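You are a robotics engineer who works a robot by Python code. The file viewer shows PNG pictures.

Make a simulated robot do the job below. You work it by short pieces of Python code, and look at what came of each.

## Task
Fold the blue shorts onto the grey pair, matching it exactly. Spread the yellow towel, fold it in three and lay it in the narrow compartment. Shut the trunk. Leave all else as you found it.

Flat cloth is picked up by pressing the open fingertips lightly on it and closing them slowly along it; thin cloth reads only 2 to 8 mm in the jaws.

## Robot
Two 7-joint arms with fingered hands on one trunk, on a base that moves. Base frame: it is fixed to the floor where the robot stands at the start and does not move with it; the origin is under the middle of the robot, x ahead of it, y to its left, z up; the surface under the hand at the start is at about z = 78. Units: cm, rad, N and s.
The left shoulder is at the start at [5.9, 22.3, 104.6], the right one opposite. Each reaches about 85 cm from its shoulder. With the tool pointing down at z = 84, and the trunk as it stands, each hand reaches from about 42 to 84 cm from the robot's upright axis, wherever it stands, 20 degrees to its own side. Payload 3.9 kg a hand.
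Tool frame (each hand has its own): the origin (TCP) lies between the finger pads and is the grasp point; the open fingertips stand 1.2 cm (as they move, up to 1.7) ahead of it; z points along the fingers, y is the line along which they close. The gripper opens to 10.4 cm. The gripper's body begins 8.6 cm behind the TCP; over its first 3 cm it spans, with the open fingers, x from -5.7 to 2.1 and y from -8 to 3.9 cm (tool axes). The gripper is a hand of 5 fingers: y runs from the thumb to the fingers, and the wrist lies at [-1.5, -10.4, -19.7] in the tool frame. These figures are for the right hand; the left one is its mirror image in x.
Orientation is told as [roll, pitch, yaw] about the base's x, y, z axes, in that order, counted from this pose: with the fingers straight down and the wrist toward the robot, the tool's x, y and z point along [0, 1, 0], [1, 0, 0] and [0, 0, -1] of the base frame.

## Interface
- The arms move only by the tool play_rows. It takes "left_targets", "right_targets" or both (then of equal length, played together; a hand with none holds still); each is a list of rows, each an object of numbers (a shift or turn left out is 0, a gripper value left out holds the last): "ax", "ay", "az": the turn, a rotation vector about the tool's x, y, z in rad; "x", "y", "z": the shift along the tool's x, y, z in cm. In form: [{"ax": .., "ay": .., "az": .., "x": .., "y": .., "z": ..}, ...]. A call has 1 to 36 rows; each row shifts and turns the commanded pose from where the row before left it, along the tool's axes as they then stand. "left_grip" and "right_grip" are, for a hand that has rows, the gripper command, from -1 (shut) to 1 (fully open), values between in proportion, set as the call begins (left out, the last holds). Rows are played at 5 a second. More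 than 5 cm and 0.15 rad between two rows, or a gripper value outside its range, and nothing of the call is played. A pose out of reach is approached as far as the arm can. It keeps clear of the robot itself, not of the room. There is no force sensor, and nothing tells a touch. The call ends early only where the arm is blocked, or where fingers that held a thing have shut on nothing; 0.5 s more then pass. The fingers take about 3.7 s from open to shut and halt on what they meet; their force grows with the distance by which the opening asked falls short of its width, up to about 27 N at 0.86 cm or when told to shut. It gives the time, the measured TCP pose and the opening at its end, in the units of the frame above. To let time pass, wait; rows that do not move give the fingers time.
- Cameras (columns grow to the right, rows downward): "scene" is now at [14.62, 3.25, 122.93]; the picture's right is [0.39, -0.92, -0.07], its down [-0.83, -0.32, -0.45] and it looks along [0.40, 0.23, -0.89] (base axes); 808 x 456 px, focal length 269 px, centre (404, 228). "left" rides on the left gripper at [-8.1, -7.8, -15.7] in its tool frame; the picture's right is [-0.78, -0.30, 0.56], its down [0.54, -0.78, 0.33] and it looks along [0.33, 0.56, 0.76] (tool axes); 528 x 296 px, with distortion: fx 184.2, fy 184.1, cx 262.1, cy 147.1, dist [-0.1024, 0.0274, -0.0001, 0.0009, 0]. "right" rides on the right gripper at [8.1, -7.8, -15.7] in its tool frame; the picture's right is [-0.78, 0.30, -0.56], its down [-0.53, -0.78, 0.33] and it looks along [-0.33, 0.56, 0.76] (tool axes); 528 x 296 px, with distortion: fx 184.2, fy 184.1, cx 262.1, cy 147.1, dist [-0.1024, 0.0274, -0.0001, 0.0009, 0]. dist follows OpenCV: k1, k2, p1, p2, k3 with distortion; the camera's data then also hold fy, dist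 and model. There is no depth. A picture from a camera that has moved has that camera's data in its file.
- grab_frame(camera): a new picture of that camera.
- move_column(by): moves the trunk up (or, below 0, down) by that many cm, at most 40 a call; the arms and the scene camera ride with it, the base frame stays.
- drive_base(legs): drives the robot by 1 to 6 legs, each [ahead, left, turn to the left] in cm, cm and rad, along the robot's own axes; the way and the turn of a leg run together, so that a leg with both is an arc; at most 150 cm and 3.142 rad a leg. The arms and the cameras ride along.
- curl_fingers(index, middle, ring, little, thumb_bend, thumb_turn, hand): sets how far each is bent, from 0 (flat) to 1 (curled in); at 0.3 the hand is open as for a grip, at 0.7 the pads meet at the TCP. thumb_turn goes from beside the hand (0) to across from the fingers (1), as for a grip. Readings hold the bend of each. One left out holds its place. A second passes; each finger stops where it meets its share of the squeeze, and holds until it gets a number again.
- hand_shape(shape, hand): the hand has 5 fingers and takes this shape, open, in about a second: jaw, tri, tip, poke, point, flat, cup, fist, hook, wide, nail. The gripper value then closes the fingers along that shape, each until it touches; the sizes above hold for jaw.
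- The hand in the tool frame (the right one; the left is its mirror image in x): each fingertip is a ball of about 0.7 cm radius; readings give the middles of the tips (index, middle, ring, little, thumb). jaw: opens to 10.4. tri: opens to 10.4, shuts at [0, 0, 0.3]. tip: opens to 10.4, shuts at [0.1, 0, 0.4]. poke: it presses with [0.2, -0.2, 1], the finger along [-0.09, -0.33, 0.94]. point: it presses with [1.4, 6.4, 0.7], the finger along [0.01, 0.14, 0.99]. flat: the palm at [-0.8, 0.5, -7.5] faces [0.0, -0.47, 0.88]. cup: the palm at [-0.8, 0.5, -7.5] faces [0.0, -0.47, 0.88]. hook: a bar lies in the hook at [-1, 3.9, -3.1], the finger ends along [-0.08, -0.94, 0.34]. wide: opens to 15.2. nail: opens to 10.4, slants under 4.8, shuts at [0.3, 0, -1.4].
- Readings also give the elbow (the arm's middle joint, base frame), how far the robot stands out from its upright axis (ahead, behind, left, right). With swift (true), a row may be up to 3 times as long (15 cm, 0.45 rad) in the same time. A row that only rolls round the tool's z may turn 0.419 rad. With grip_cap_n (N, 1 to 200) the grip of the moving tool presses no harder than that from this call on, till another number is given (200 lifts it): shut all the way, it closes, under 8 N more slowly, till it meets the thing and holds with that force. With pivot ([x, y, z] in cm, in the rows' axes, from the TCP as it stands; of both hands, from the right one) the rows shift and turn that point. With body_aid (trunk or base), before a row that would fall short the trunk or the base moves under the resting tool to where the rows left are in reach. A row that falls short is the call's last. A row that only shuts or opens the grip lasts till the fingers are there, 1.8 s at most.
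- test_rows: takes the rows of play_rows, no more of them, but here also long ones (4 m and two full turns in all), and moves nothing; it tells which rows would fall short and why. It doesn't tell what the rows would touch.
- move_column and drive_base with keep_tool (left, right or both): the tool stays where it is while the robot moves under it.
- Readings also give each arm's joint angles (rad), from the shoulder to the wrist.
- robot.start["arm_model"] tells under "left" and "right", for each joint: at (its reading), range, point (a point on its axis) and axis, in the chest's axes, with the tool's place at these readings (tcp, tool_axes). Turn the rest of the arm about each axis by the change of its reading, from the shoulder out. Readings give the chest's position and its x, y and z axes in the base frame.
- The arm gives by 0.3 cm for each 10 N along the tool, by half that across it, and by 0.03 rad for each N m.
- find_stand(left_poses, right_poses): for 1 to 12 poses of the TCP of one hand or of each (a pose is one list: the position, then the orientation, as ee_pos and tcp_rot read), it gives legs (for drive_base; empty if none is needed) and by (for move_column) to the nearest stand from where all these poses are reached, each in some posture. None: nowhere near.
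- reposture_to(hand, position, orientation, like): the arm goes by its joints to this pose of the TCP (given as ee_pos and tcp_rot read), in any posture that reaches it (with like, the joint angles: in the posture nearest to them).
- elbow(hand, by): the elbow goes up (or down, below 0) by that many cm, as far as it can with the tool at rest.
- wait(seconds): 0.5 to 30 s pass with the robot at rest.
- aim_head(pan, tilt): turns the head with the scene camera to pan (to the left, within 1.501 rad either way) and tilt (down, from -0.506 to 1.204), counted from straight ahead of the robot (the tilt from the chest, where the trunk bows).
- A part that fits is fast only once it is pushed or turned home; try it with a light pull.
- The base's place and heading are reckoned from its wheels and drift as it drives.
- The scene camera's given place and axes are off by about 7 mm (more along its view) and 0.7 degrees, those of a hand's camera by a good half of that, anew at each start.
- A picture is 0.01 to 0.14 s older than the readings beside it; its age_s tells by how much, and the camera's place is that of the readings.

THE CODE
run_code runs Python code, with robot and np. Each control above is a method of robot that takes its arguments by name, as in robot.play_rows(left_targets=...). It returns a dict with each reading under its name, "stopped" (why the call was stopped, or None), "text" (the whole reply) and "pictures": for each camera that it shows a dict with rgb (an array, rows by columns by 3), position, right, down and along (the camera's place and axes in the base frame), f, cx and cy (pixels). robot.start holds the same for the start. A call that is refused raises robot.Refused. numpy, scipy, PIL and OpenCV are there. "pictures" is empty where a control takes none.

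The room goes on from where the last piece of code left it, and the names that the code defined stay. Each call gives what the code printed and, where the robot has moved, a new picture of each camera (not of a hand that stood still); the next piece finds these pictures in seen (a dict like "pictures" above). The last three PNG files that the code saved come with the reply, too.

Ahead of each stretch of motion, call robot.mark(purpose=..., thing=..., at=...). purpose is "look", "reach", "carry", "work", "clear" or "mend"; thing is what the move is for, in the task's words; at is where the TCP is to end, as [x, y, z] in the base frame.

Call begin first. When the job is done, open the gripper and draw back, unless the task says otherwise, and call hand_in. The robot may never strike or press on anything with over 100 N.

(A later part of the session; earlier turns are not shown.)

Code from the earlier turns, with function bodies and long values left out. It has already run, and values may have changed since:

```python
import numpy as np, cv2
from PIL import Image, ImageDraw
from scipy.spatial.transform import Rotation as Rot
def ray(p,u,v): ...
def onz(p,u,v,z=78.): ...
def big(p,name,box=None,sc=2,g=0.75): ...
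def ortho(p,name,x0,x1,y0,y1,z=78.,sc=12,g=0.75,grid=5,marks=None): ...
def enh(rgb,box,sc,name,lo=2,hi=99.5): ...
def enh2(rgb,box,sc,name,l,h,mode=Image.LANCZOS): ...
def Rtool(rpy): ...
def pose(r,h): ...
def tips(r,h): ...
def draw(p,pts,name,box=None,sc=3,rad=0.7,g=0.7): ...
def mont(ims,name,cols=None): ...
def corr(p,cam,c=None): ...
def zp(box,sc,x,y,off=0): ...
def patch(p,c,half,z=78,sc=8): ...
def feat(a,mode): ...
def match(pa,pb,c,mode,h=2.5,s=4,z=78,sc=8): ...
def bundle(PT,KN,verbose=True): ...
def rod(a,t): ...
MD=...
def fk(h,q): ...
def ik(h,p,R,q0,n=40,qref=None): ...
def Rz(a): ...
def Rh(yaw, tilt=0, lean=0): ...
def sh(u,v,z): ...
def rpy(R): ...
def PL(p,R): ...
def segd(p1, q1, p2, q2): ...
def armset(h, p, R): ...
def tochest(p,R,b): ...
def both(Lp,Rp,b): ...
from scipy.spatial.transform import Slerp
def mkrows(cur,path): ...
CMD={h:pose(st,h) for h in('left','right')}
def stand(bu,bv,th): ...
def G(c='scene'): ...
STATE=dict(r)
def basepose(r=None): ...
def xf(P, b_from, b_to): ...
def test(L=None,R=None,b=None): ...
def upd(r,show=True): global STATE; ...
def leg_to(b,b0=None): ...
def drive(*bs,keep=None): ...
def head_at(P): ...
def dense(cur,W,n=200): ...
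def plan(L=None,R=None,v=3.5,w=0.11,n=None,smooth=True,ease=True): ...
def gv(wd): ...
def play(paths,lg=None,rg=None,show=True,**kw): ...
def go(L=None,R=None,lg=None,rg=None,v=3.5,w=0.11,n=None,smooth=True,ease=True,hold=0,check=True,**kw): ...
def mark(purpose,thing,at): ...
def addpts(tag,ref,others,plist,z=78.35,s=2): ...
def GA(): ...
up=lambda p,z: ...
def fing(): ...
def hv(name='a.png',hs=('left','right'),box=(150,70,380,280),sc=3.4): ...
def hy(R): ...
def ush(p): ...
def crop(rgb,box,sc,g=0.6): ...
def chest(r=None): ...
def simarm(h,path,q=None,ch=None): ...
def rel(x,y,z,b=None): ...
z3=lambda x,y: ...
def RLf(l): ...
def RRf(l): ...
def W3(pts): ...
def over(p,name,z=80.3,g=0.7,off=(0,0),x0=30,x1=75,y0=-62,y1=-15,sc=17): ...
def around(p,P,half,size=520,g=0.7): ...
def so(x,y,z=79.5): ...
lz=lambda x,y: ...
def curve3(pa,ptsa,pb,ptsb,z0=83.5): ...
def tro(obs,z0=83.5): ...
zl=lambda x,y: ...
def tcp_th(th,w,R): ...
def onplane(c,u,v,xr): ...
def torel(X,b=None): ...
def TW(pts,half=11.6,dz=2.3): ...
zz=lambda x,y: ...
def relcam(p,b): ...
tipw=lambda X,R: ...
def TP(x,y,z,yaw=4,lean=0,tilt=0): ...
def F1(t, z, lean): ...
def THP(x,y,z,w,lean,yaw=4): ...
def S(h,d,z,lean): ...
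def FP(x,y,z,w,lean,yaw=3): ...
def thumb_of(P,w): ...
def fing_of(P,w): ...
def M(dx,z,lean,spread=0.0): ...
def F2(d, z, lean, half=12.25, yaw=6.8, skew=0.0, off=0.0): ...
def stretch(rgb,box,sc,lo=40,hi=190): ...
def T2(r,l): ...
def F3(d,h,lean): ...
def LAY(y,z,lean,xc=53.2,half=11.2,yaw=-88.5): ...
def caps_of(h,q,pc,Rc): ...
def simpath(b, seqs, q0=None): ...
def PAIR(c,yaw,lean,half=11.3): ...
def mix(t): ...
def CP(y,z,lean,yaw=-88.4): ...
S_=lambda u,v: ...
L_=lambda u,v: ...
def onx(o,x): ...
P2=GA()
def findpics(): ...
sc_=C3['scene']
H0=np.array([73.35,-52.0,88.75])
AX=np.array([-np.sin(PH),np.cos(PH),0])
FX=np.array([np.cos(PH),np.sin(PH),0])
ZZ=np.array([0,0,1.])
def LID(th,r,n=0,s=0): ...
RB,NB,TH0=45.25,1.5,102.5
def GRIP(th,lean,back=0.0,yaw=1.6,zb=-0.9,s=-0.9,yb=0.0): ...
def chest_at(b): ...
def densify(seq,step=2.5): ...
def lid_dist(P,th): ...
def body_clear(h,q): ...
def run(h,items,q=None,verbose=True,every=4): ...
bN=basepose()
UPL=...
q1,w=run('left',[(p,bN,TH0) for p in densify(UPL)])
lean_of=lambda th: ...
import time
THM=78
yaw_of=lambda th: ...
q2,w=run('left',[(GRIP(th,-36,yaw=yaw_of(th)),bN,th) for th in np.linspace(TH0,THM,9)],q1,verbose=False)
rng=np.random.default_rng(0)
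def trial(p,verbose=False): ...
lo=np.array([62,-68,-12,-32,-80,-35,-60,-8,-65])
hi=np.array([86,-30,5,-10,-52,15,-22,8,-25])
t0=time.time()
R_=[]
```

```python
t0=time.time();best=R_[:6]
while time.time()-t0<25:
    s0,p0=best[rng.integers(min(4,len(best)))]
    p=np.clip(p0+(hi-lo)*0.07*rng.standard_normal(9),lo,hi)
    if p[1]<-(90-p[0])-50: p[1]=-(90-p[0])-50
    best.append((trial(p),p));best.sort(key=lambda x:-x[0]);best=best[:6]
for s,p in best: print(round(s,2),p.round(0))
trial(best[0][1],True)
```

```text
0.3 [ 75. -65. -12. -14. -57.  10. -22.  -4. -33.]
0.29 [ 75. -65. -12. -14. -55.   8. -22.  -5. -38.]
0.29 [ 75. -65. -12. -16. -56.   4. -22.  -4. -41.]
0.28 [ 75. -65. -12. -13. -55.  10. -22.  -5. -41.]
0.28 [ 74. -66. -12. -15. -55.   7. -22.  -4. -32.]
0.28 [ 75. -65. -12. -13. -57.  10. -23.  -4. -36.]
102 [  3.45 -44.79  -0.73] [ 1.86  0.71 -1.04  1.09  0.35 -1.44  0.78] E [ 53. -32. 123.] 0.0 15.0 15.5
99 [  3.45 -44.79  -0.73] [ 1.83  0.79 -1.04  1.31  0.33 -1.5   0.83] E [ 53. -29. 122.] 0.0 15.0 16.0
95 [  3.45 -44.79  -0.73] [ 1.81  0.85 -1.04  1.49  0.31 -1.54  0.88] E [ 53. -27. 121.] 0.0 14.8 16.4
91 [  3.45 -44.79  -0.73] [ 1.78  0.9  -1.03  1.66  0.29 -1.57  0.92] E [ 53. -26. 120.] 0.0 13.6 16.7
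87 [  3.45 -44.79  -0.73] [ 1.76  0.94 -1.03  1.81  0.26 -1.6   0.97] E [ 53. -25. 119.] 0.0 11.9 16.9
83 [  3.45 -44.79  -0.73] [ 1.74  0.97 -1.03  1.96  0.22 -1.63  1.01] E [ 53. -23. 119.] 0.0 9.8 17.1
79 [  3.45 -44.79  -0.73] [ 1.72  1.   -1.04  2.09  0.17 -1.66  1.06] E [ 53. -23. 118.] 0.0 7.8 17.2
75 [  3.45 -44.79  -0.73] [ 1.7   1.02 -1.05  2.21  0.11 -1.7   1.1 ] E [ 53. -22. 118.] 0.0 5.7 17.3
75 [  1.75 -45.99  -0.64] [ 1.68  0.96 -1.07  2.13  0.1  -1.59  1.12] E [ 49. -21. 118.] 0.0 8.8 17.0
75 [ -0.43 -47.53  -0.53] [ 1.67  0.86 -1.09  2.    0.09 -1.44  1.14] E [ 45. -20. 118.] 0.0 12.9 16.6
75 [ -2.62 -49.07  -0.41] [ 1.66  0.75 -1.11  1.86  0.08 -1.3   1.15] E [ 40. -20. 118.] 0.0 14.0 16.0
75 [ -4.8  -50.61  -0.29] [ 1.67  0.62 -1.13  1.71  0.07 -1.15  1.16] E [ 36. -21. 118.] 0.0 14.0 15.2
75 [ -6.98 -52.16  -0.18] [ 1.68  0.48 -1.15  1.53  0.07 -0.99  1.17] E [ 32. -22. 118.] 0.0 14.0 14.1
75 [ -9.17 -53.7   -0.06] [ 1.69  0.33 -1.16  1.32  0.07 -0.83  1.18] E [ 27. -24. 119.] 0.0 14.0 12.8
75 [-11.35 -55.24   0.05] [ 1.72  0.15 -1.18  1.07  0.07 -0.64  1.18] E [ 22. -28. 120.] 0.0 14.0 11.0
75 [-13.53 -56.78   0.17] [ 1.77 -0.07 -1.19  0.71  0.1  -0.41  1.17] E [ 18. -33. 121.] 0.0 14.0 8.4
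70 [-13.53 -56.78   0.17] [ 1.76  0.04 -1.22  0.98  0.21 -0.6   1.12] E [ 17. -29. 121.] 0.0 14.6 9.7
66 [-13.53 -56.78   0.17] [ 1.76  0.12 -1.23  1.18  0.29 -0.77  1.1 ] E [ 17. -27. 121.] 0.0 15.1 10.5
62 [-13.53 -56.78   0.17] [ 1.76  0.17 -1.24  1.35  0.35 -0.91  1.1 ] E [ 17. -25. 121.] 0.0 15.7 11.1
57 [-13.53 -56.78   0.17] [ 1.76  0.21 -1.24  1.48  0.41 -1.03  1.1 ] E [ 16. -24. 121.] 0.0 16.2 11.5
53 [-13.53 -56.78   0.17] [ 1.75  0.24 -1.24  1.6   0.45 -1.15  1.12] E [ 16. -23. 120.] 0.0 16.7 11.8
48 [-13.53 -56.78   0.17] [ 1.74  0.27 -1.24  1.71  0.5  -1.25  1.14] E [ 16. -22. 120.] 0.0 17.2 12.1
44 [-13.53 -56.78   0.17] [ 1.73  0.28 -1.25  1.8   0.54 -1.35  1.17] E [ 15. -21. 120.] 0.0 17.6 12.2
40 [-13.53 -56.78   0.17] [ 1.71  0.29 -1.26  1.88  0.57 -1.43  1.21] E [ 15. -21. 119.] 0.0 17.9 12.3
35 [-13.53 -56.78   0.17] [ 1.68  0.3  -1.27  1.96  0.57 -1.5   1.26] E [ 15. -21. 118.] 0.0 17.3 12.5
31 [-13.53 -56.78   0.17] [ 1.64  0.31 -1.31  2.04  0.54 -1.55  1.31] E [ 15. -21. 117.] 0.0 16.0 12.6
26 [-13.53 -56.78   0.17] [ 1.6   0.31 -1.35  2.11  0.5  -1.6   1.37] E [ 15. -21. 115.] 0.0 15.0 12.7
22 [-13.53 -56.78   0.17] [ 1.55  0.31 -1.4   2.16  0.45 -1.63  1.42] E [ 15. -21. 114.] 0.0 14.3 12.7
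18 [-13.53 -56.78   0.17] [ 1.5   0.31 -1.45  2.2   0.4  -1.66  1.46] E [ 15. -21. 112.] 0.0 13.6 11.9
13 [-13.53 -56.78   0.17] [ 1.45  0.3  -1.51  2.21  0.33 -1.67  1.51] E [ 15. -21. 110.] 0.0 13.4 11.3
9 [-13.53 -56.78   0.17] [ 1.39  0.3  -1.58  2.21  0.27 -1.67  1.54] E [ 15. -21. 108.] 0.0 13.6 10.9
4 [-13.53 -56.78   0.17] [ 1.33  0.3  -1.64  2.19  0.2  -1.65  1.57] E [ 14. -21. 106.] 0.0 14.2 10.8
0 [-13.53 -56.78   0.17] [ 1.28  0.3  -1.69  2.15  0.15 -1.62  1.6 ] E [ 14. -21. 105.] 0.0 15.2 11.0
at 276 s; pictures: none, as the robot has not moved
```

```python
B3=np.array([-15.5,-56.5,np.radians(3)])
print('score',trial([75,-63,-11,B3[0],B3[1],3,-25,-3,-38]))
REST=(rel(36,-42,95,bN),Rh(np.degrees(bN[2])-35,0,-10)); print(REST[0],rel(36,-42,95,B3))
Lw=[(np.array([63.7,-65.6,91.]),Rh(-87,0,6)),(np.array([64.5,-62,107.]),Rh(-58,0,-12)),(np.array([69.5,-56,126.]),Rh(-20,0,-28)),GRIP(TH0,-36,back=8)]
Rw=[(np.array([41.5,-66.2,91.]),Rh(-88,0,6)),(np.array([34,-75,98.]),Rh(-85,0,0)),(np.array([17,-90,98.]),Rh(-80,0,-7)),REST]
print(test(Lw,Rw))
P=plan(Lw,Rw,v=3.2,w=0.1);print(len(P['left']))
qL,w=run('left',[(p,bN,TH0) for p in P['left']],every=5);print(w)
qR,w=run('right',[(p,bN,TH0) for p in P['right']],every=5);print(w)
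print('cams',min(np.linalg.norm((a[0]+a[1]@[-8.1,-7.8,-15.7])-(b[0]+b[1]@[8.1,-7.8,-15.7])) for a,b in zip(P['left'],P['right'])))
print('left tcp-lid',min(lid_dist(a[0]+a[1]@np.array(o),TH0) for a in P['left'] for o in([0,3,1],[5.8,3,-1],[5.8,4,-9],[0,-3,1])))
print('neighbour corner',onz(sc_,720,397,78.),onz(sc_,505,244,78.))
```

```text
score 0.2629993699539696
[   2.16 -100.09   95.  ] [ 22.65 -96.56  95.  ]
every row is in reach
24
102 [ 64. -65.  83.] [ 1.14  0.7  -1.09  1.22  1.37 -1.14 -0.42] E [ 51. -31. 104.] err 0.0 lid 5.4 body 15.1
102 [ 64. -65.  97.] [ 1.27  0.85 -1.    1.51  1.33 -1.2  -0.06] E [ 53. -27. 109.] err 0.0 lid 10.6 body 16.4
102 [ 65. -61. 110.] [ 1.38  1.02 -0.9   1.81  1.1  -1.27  0.51] E [ 52. -22. 112.] err 0.0 lid 18.2 body 17.3
102 [ 68. -57. 123.] [ 1.64  0.95 -0.89  1.8   0.8  -1.61  0.81] E [ 53. -24. 117.] err 0.0 lid 19.3 body 17.1
102 [ 76. -54. 134.] [ 1.9   0.77 -0.99  1.42  0.5  -1.69  0.76] E [ 53. -29. 123.] err 0.0 lid 21.1 body 15.9
102 [ 80. -53. 138.] [ 2.    0.66 -1.04  1.1   0.37 -1.58  0.72] E [ 52. -33. 126.] err 0.0 lid 21.2 body 14.9
[ 0.    5.4  14.95  0.29]
102 [ 41. -65.  83.] [ 1.4  -0.13 -1.69  1.42 -2.11  1.8  -0.78] E [ 18. -79. 108.] err 0.0 lid 30.3 body 7.9
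102 [ 40. -68.  95.] [ 1.66 -0.07 -1.62  1.57 -1.94  1.94 -0.79] E [ 18. -82. 117.] err 0.0 lid 34.2 body 8.8
102 [ 32. -77.  98.] [ 1.77  0.27 -1.66  1.94 -1.92  1.96 -0.81] E [ 10. -89. 120.] err 0.0 lid 43.3 body 12.3
102 [ 20. -87.  98.] [ 1.83  0.79 -1.76  2.33 -2.1   1.87 -1.  ] E [ -6. -95. 120.] err 0.0 lid 55.9 body 15.2
102 [  8. -97.  97.] [ 1.87  1.43 -1.89  2.47 -2.4   1.59 -1.45] E [-26. -91. 117.] err 0.17 lid 68.6 body 18.4
102 [   2. -100.   95.] [ 1.85  1.7  -1.91  2.45 -2.5   1.39 -1.67] E [-33. -86. 114.] err 0.0 lid 74.1 body 18.1
[ 0.17 30.32  7.86  0.04]
cams 5.698321222643965
left tcp-lid 4.146655240629979
neighbour corner [  33.54 -120.66   78.  ] [ 103.25 -111.77   78.  ]
at 276 s; pictures: scene
```

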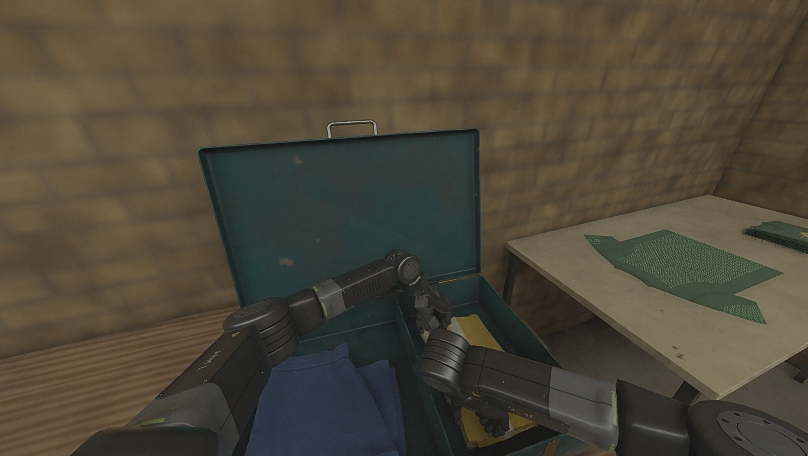

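```python
REST=(rel(39,-44,93,bN),Rh(np.degrees(bN[2])-32,0,-6))
Rw=[(np.array([41.3,-66.2,91.]),Rh(-88,0,8)),(np.array([36.5,-78,98.]),Rh(-80,0,4)),(np.array([22,-94,97.]),Rh(-75,0,-2)),REST]
P=plan(Lw,Rw,v=3.2,w=0.1)
qR,w=run('right',[(p,bN,TH0) for p in P['right']],every=6);print(w)
print('cams',min(np.linalg.norm((a[0]+a[1]@[-8.1,-7.8,-15.7])-(b[0]+b[1]@[8.1,-7.8,-15.7])) for a,b in zip(P['left'],P['right'])))
assert w[0]<0.1
mark('reach','trunk lid handle',GRIP(TH0,-36)[0])
go(L=Lw,R=Rw,lg=2.9,v=3.2,w=0.1,hold=1)
P3=GA();C3={h:corr(P3[h],h) for h in P3}
big(P3['scene'],'a.png',sc=2,g=0.65)
pts=[LID(TH0,RB,NB,s) for s in(-4.8,0.6,6)]+[LID(TH0,41.9,0,s) for s in(-4.8,0.6,6)]
draw(C3['left'],pts,'d.png',box=(180,40,480,260),sc=4.5,rad=0.55,g=0.8)
```

```text
102 [ 41. -65.  83.] [ 1.4  -0.12 -1.69  1.42 -2.11  1.8  -0.78] E [ 18. -80. 108.] err 0.0 lid 30.4 body 7.9
102 [ 40. -71.  96.] [ 1.62  0.04 -1.54  1.62 -1.99  1.96 -0.92] E [ 16. -84. 116.] err 0.0 lid 35.6 body 10.0
102 [ 32. -85.  98.] [ 1.68  0.51 -1.57  1.93 -2.08  1.85 -1.18] E [  3. -93. 117.] err 0.0 lid 45.2 body 14.5
102 [ 18. -97.  96.] [ 1.68  1.1  -1.64  2.2  -2.26  1.61 -1.48] E [-16. -95. 116.] err 0.0 lid 59.4 body 17.9
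102 [   3. -104.   93.] [ 1.61  1.65 -1.71  2.27 -2.41  1.22 -1.77] E [-31. -87. 115.] err 0.0 lid 73.6 body 18.2
[ 0.   30.36  7.9   0.05]
cams 5.948916246202908
t 282.3 stopped None base [3.45, -44.79, -0.732]
  left [80.45, -52.69, 138.44] [  0.  -36.    1.3] w 2.79 elbow [51.5, -32.6, 126.4]
  right [3.25, -103.61, 92.95] [  0.2  -5.9 -73.8] w 3.55 elbow [-31.5, -87.1, 114.7]
   left joints allow a turn about the tool's z of [1.396, -0.873]
   right joints allow a turn about the tool's z of [5.236, -0.698]
   err left [-0.01  0.01  0.09] [-0.   0.  -0.3]
   err right [ 0.2  -0.03 -0.05] [ 0.1 -0.1  0.2]
at 282 s; pictures: scene, right, left, a.png, d.png
```

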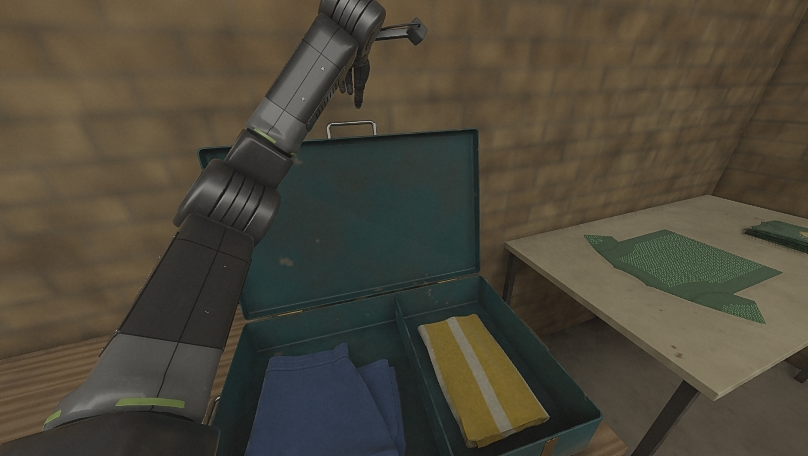

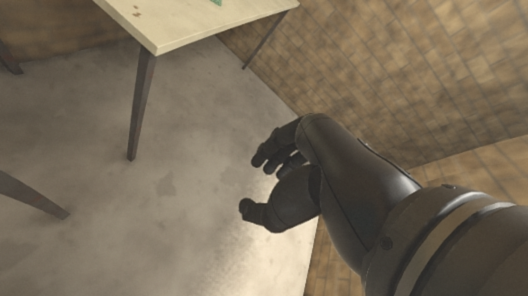

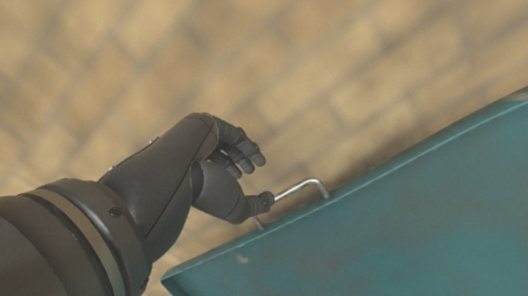

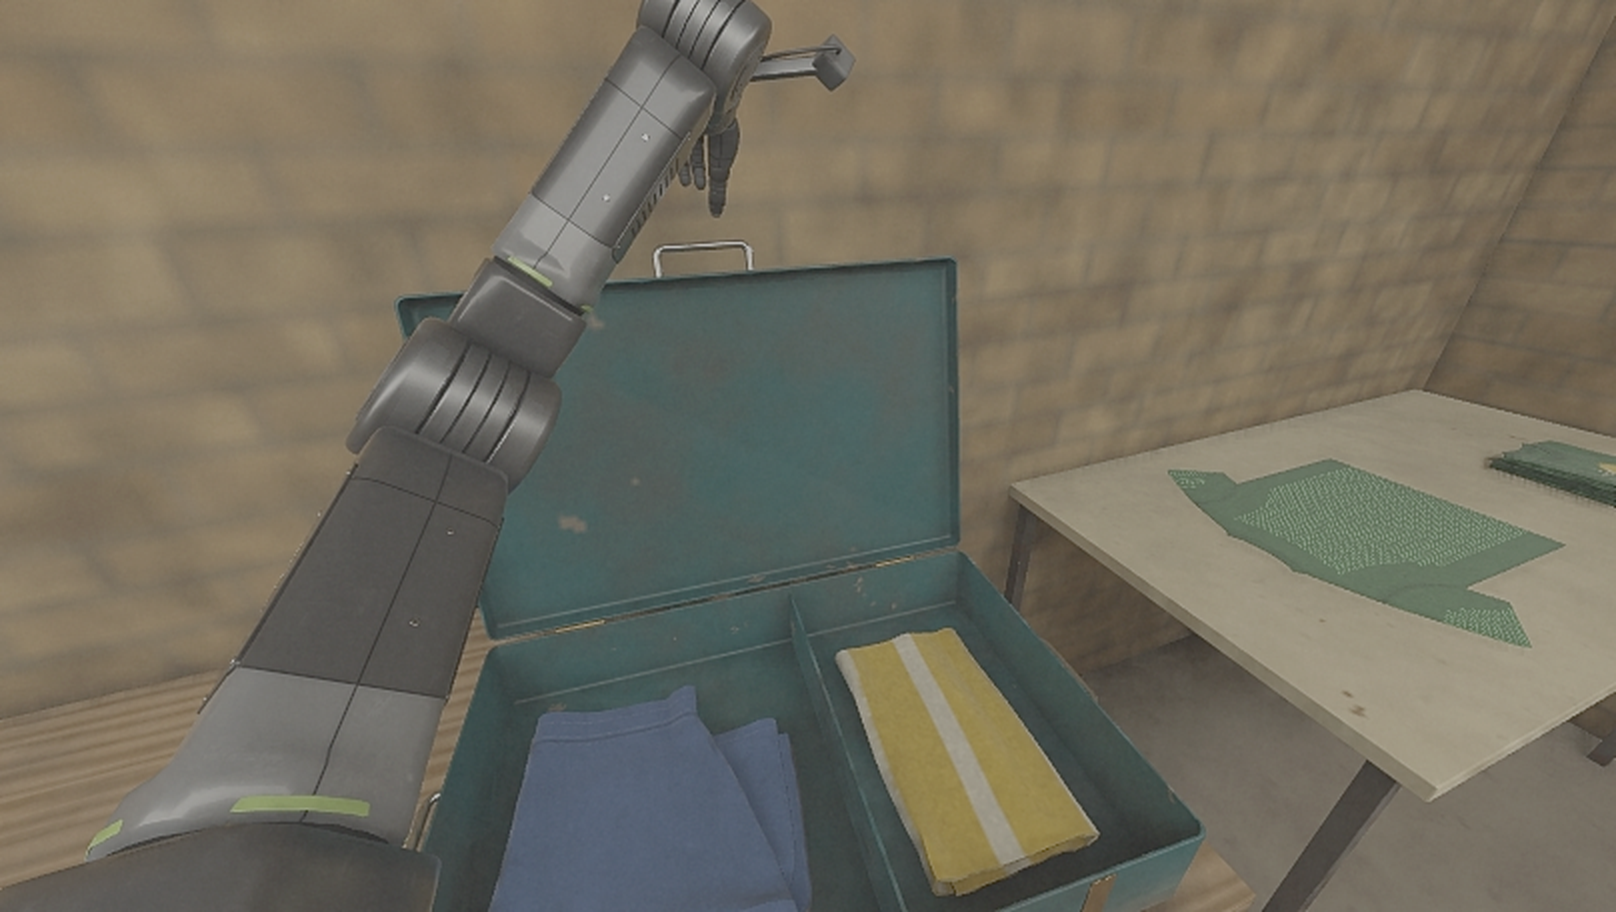

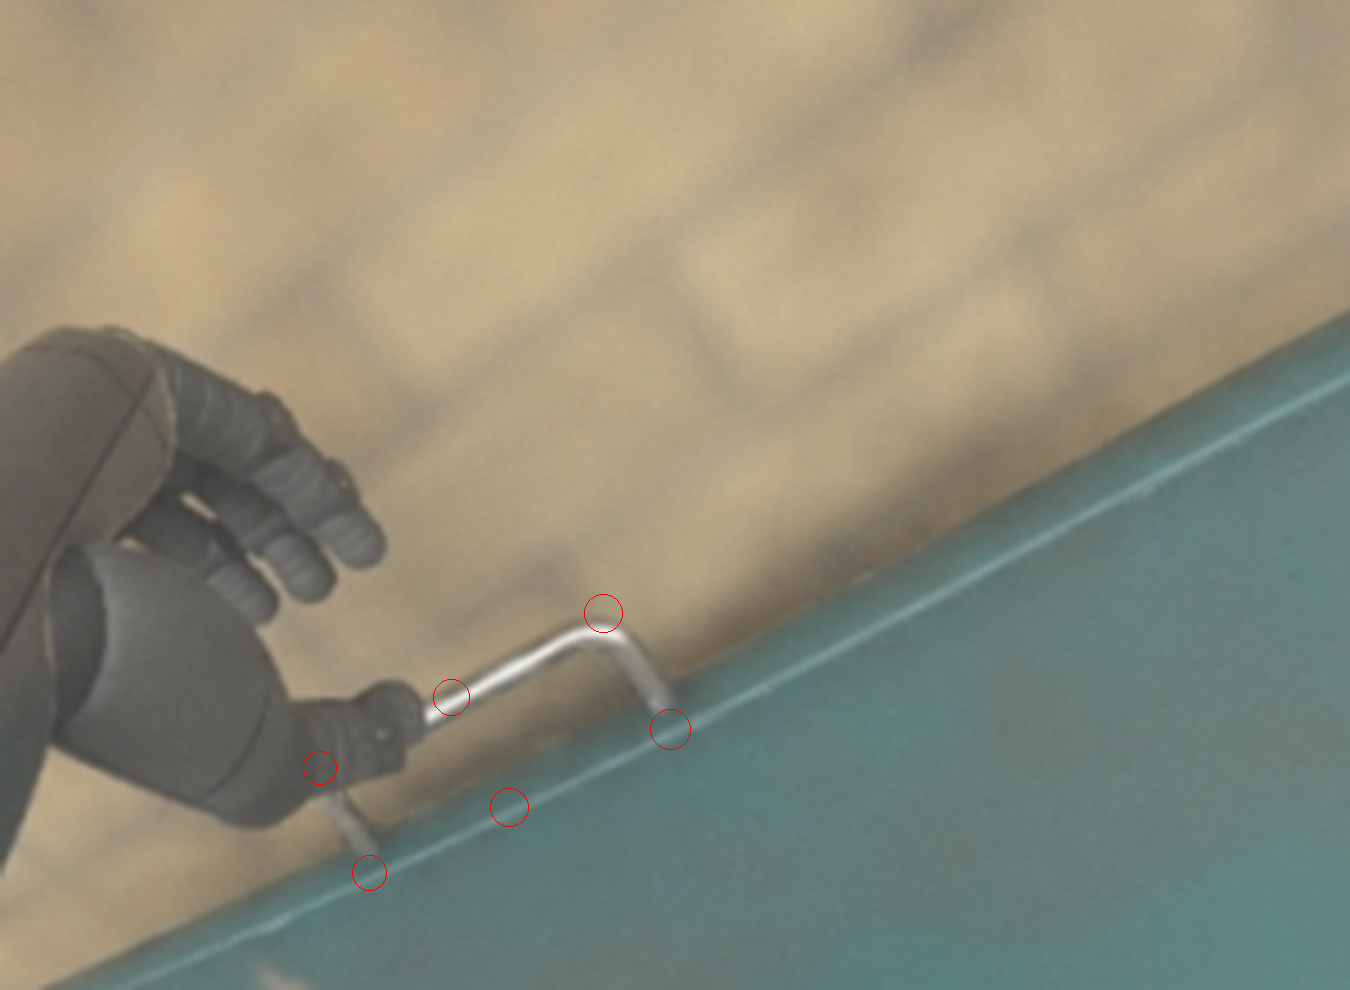

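```python
a=dict(C3['scene']);a['rgb']=np.mean([G('scene')['rgb'].astype(float) for _ in range(4)],0)
stretch(a['rgb'],(400,300,570,456),7,15,160).save('d.png')
a['rgb']=np.clip(a['rgb'],0,255).astype(np.uint8)
ortho(a,'e.png',30,76,-88,-18,z=79.5,sc=18,g=0.65,grid=2)
# bar: closest point between the scene's and the hand camera's planes through the bar
def plane(p,a_,b_):
    n=np.cross(ray(p,*a_),ray(p,*b_));n/=np.linalg.norm(n);return n,n@p['position']
n1,d1=plane(C3['left'],(180+440/4.5-.5,40+710/4.5-.5),(180+570/4.5-.5,40+641/4.5-.5))
n2,d2=plane(sc_,(307+400/14-.5,97+371/14-.5),(307+860/14-.5,97+346/14-.5))
X=np.linalg.solve(np.array([n1,n2,AX]),[d1,d2,AX@LID(TH0,RB,NB,-0.9)]);print('bar',X.round(2),'model',LID(TH0,RB,NB,-0.9).round(2),'dir',np.cross(n1,n2)/np.linalg.norm(np.cross(n1,n2)))
n1,d1=plane(C3['left'],(180+200/4.5-.5,40+950/4.5-.5),(180+900/4.5-.5,40+622/4.5-.5))
n2,d2=plane(sc_,(307+100/14-.5,97+600/14-.5),(307+1100/14-.5,97+526/14-.5))
Y=np.linalg.solve(np.array([n1,n2,AX]),[d1,d2,AX@LID(TH0,RB,NB,-0.9)]);print('rim',Y.round(2),'model',LID(TH0,41.9,0,-0.9).round(2))
```

```text
bar [ 84.25 -52.6  132.64] model [ 84.63 -52.59 132.6 ] dir [ 0.01 -1.   -0.  ]
rim [ 82.2  -52.65 129.69] model [ 82.44 -52.65 129.66]
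at 282 s; pictures: d.png, e.png
```

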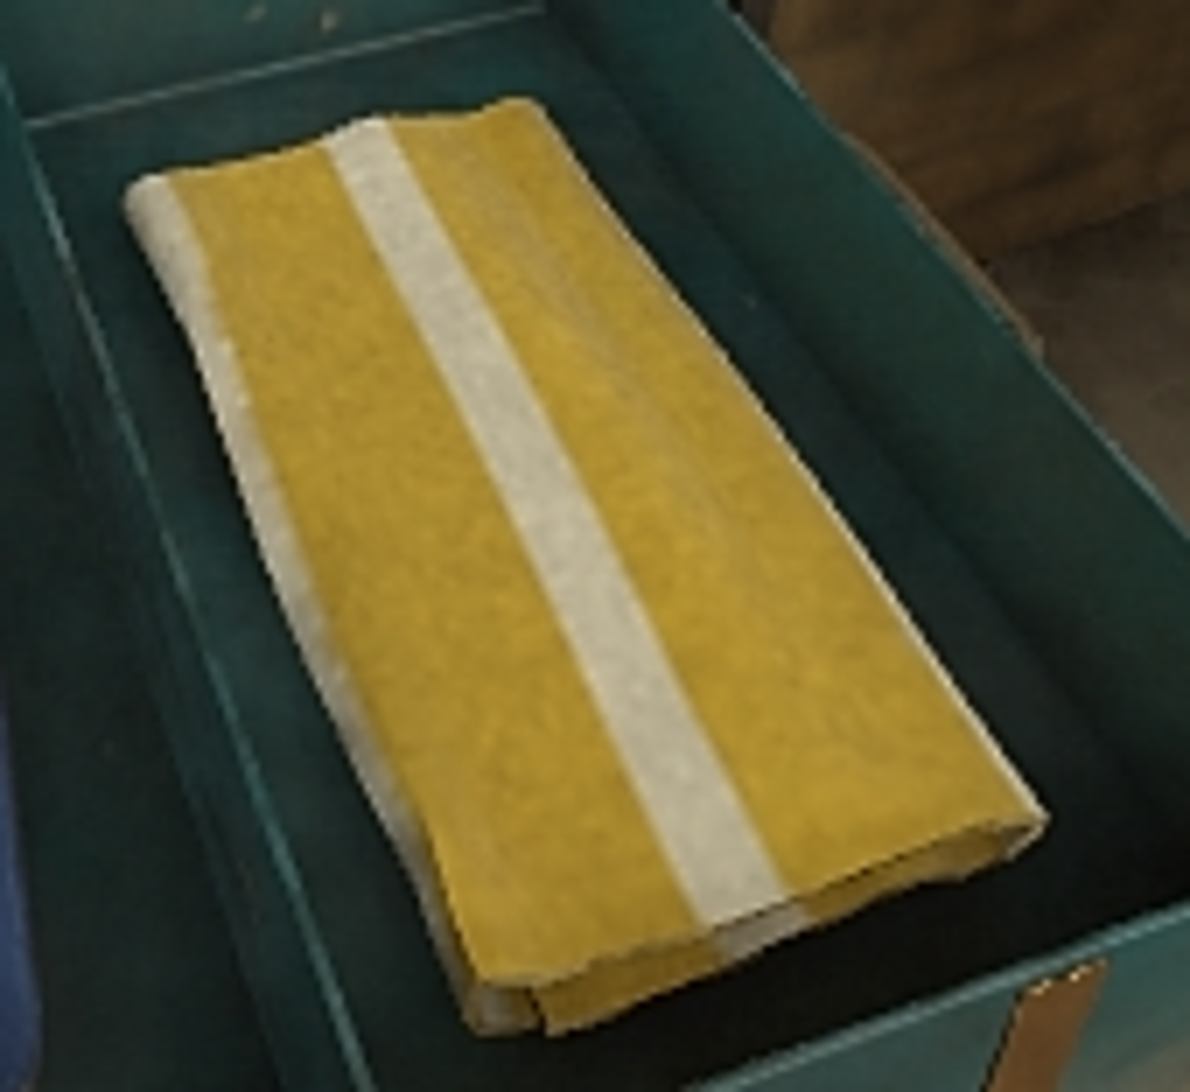

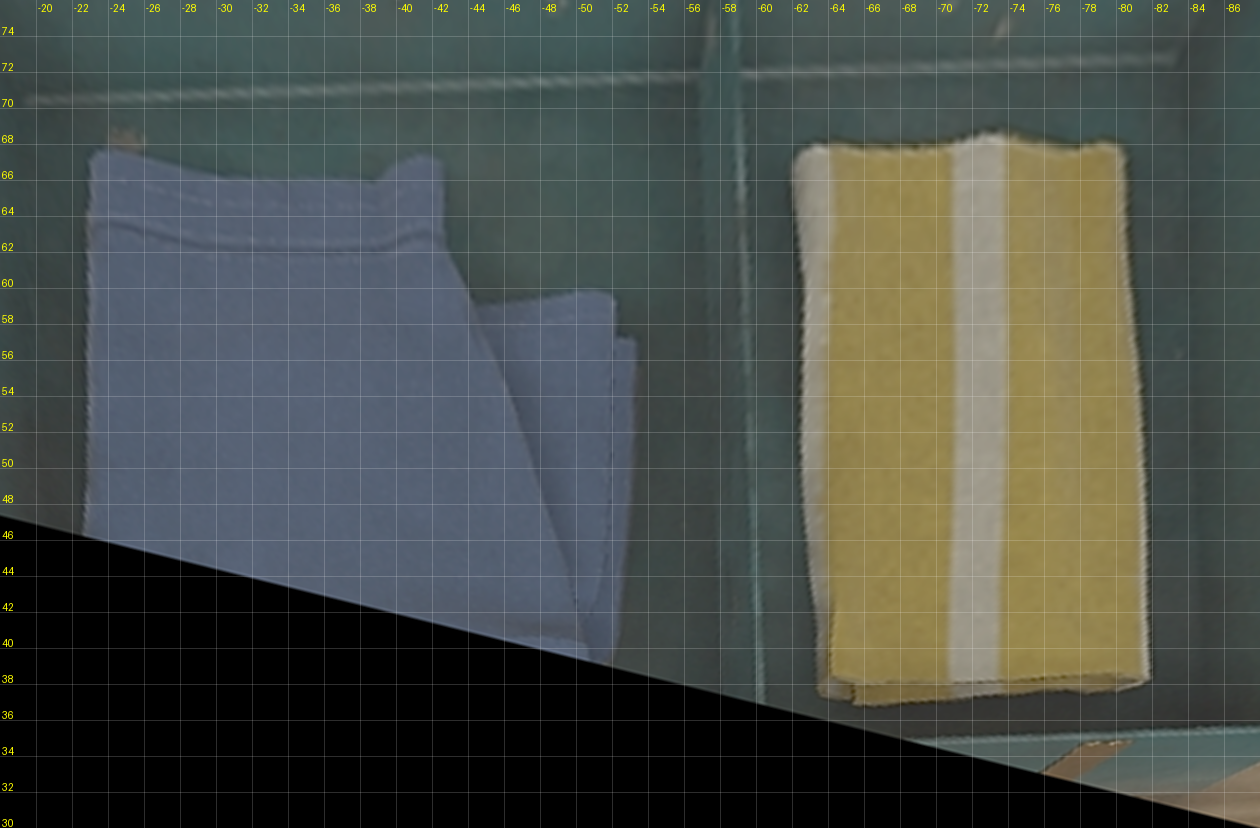

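```python
fr=[G('scene')['rgb'].astype(float) for _ in range(10)]
av=np.mean(fr,0)
stretch(av,(460,405,556,453),16,15,150).save('d.png')
g=av[405:453,460:556].sum(2)/3
g=np.clip((g-20)/(100-20),0,1)**0.8*255
Image.fromarray(g.astype(np.uint8)).resize((96*16,48*16),Image.LANCZOS).save('e.png')
b=P2['scene']['rgb'].astype(float)
stretch(b,(355,240,435,305),14,10,120).save('f.png')
```

```text
at 282 s; pictures: d.png, e.png, f.png
```

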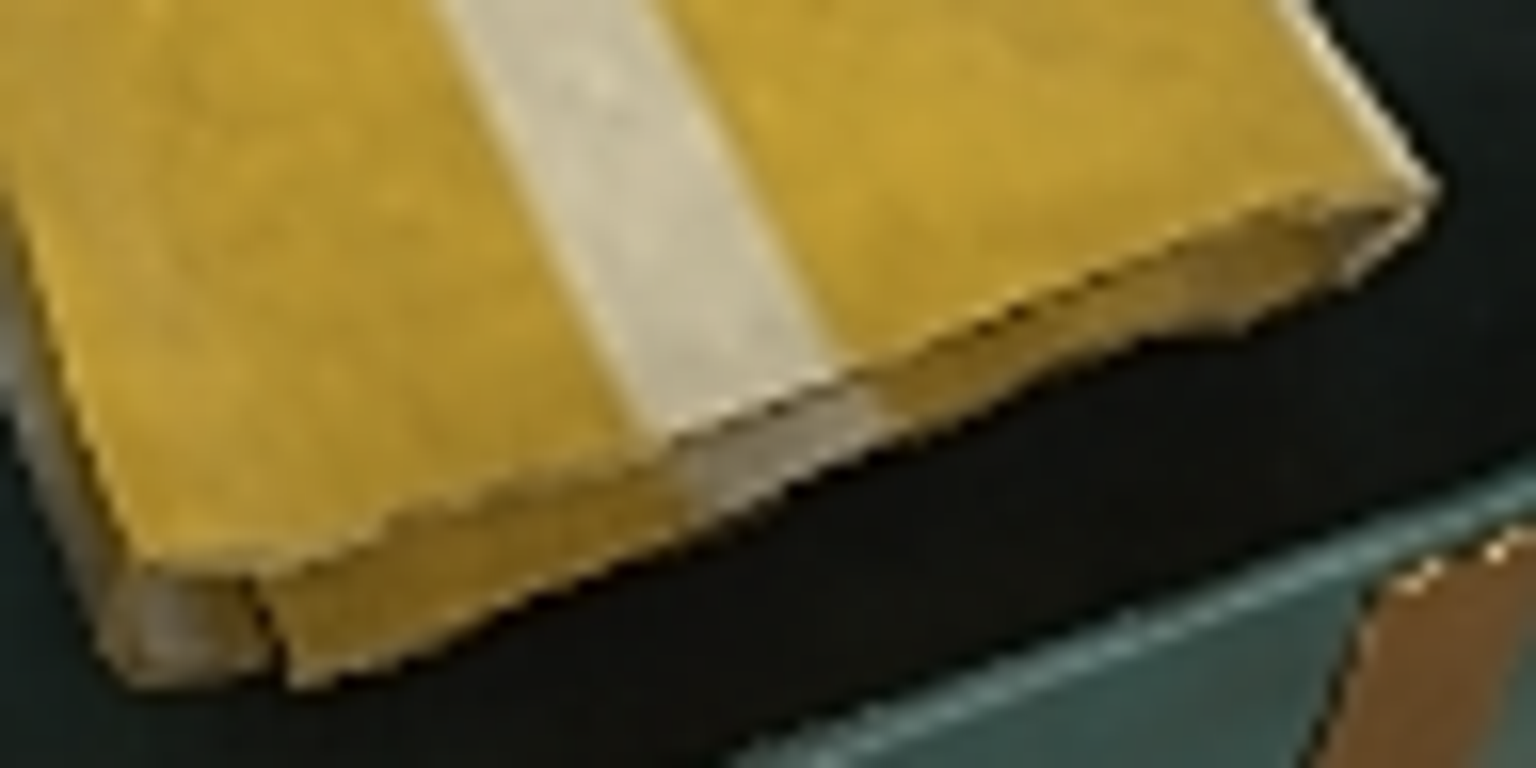

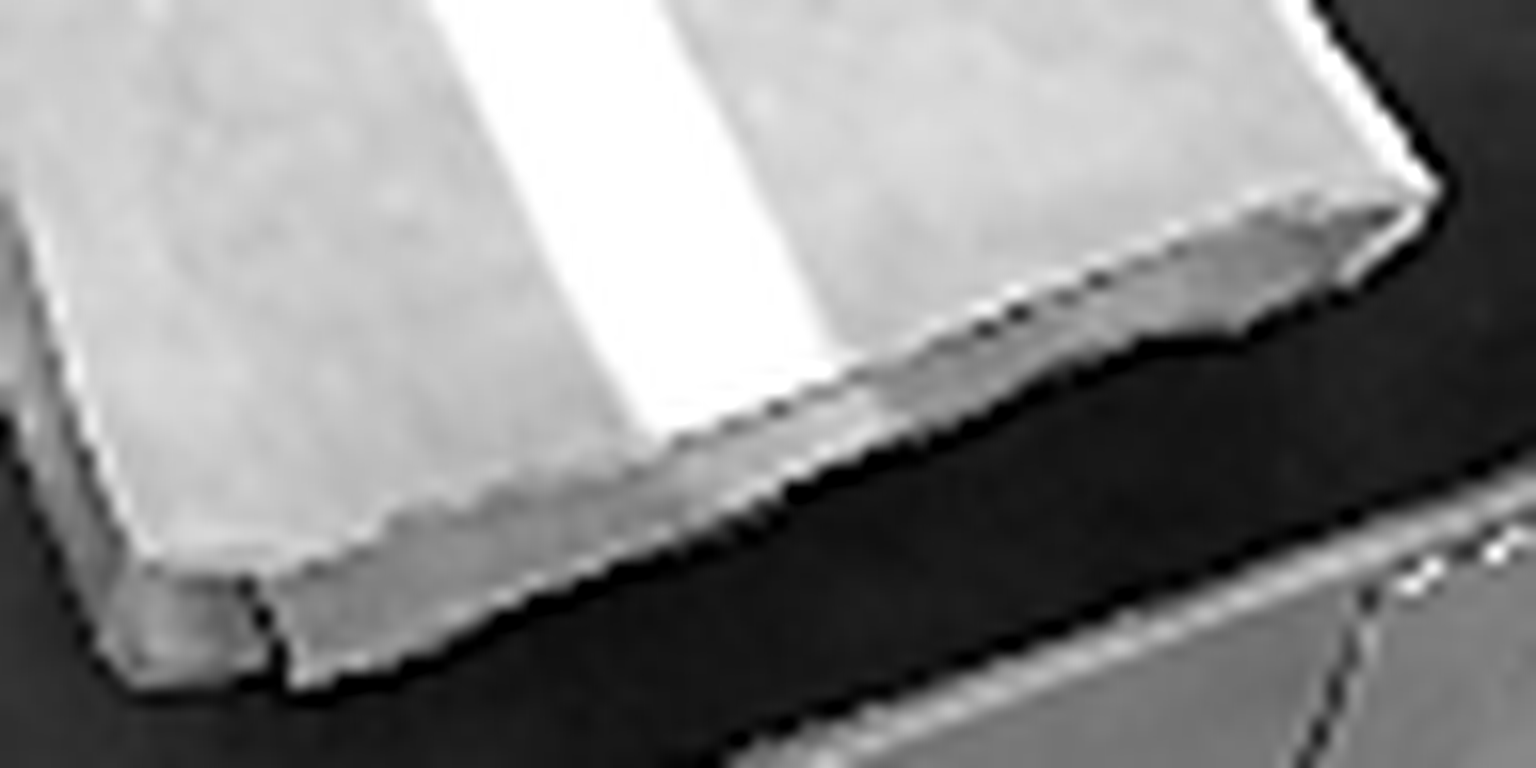

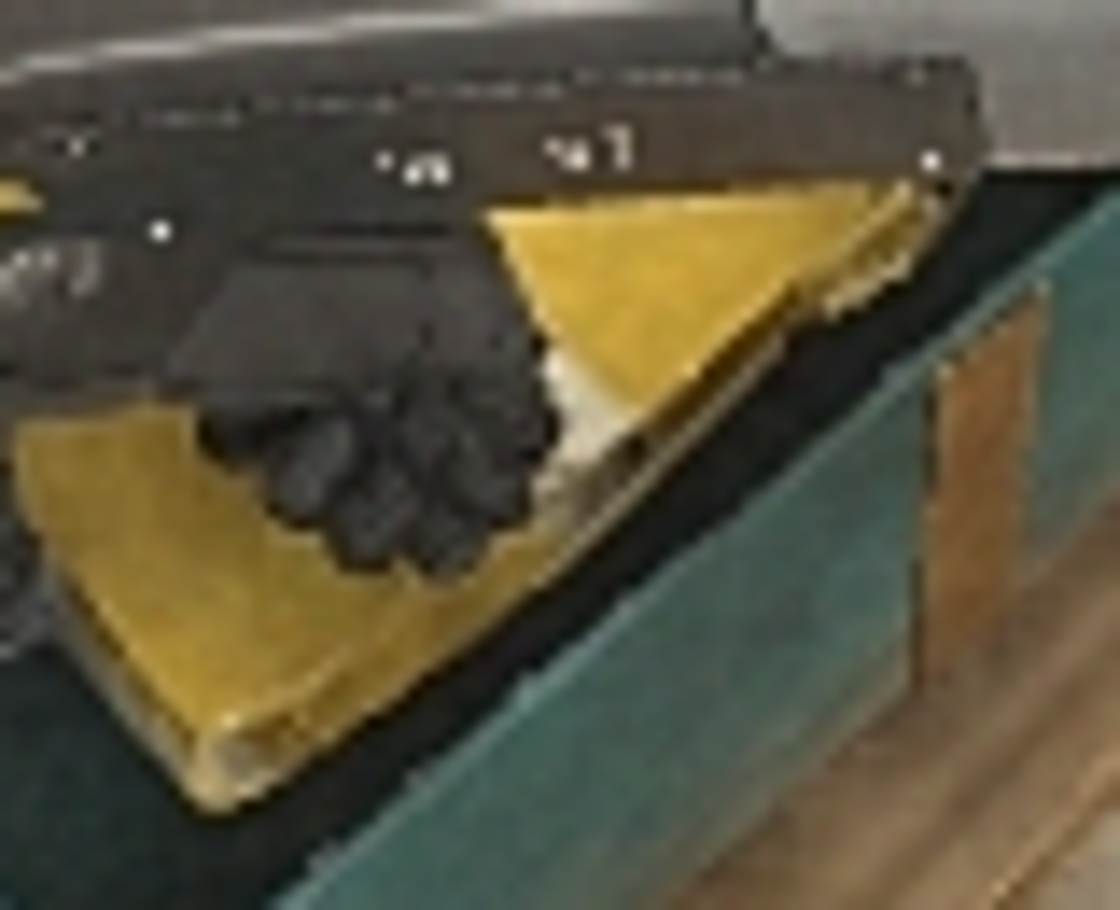

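```python
TH0,RB,NB=102.17,45.2,1.38
def GR(th,lean,back=0.0,yaw=1.6): return GRIP(th,lean,back=back,yaw=yaw,zb=-0.9,s=-0.9,yb=-0.28)
go(L=[GR(TH0,-32,back=3.5),GR(TH0,-32)],v=1.3,w=0.05,hold=1)
P3=GA();C3={h:corr(P3[h],h) for h in P3}
pts=[LID(TH0,RB,NB,s) for s in(-4.8,0.6,6)]+[LID(TH0,41.9,0,s) for s in(-4.8,0.6,6)]
draw(C3['left'],pts,'d.png',box=(180,90,400,260),sc=6,rad=0.55,g=0.8)
big(P3['scene'],'a.png',box=(290,60,420,170),sc=8,g=0.65)
print(tips(STATE,'left').round(2))
```

```text
t 284.4 stopped None base [3.45, -44.79, -0.732]
  left [85.0, -52.49, 132.08] [  0.3 -32.1   1.6] w 2.79 elbow [52.3, -32.4, 124.0]
  right [3.24, -103.62, 92.94] [  0.2  -5.8 -73.8] w 3.55 elbow [-31.5, -87.1, 114.7]
   left joints allow a turn about the tool's z of [1.222, -0.873]
   err left [0.04 0.09 0.05] [ 0.2 -0.1  0.2]
[[ 87.08 -53.06 132.92]
 [ 86.95 -51.34 132.93]
 [ 86.89 -49.71 133.19]
 [ 86.26 -48.05 134.41]
 [ 83.31 -52.55 130.7 ]]
at 284 s; pictures: scene, left, d.png, a.png
```

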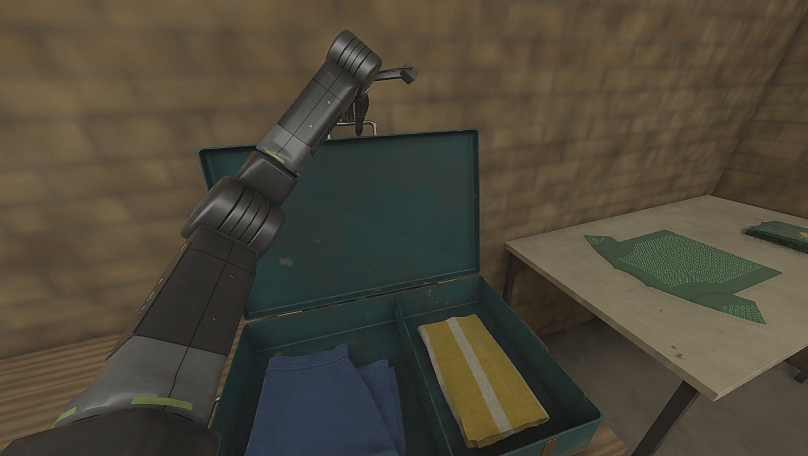

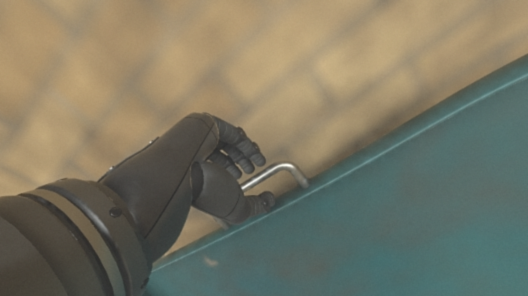

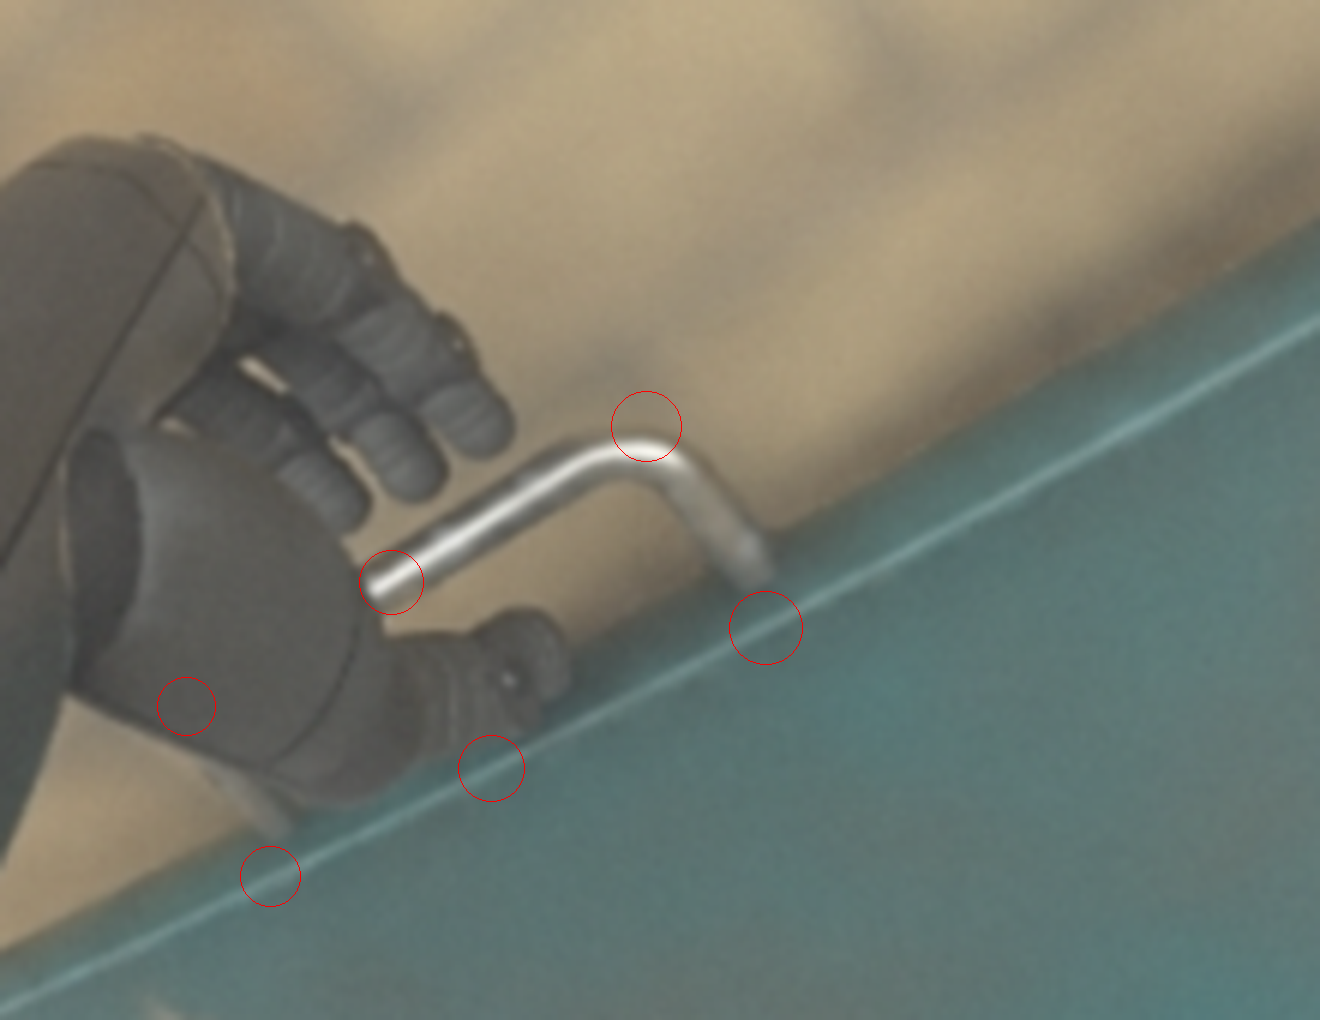

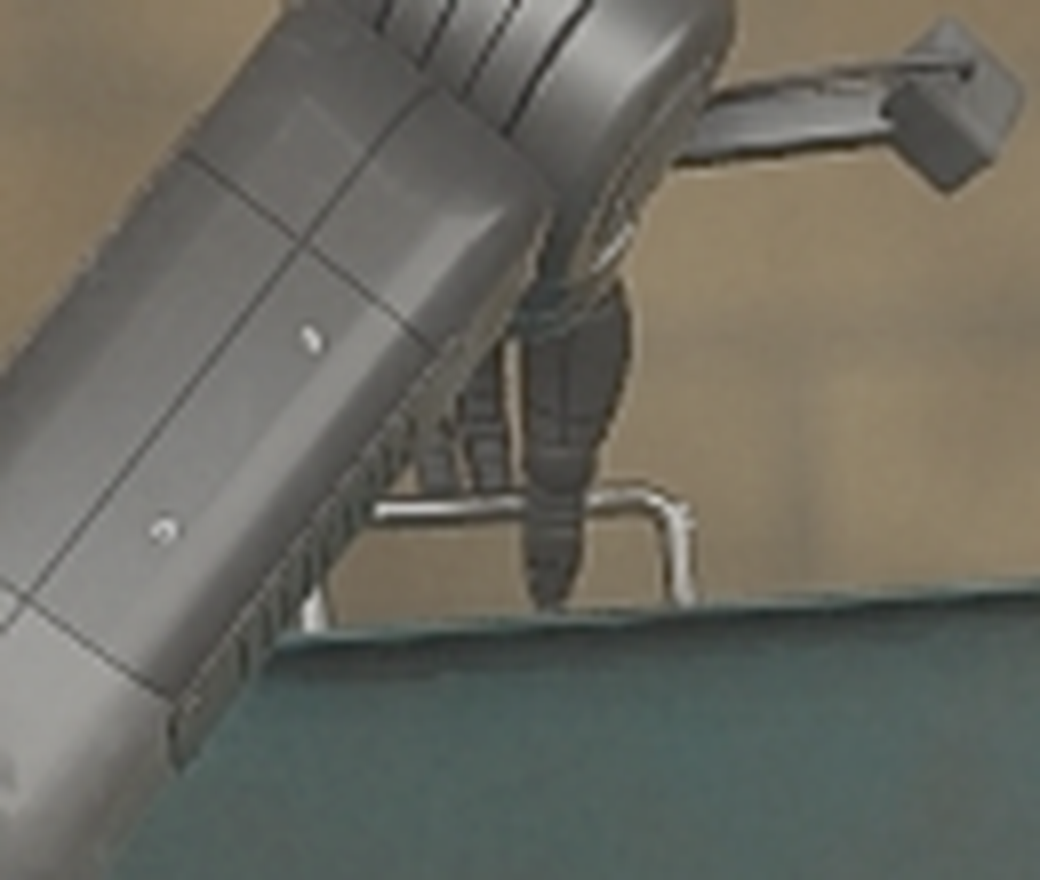

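```python
mark('work','trunk lid',GR(0,-25)[0])
go(L=[CMD['left']],lg=0,n=1,hold=4,check=False)
print(STATE['left_bend'],STATE['left_fingertips'])
P3=GA();C3={h:corr(P3[h],h) for h in P3}
draw(C3['left'],pts,'d.png',box=(180,90,400,260),sc=5,rad=0.55,g=0.8)
```

```text
t 286.3 stopped None base [3.45, -44.79, -0.732]
  left [84.97, -52.5, 131.81] [  0.7 -31.7   0.9] w 0.13 elbow [52.3, -32.31, 123.9]
  right [3.26, -103.63, 92.95] [  0.2  -5.8 -73.8] w 3.55 elbow [-31.5, -87.1, 114.7]
   left joints allow a turn about the tool's z of [1.222, -0.873]
   err left [ 0.01  0.08 -0.22] [ 0.6  0.3 -0.3]
[0.72, 0.72, 0.72, 0.71, 0.68, 1.0] [[-0.49, 0.08, 0.21], [1.04, 0.04, 0.08], [2.68, 0.16, -0.02], [4.21, 0.69, -1.2], [-0.04, -0.7, 0.12]]
at 286 s; pictures: scene, left, d.png
```

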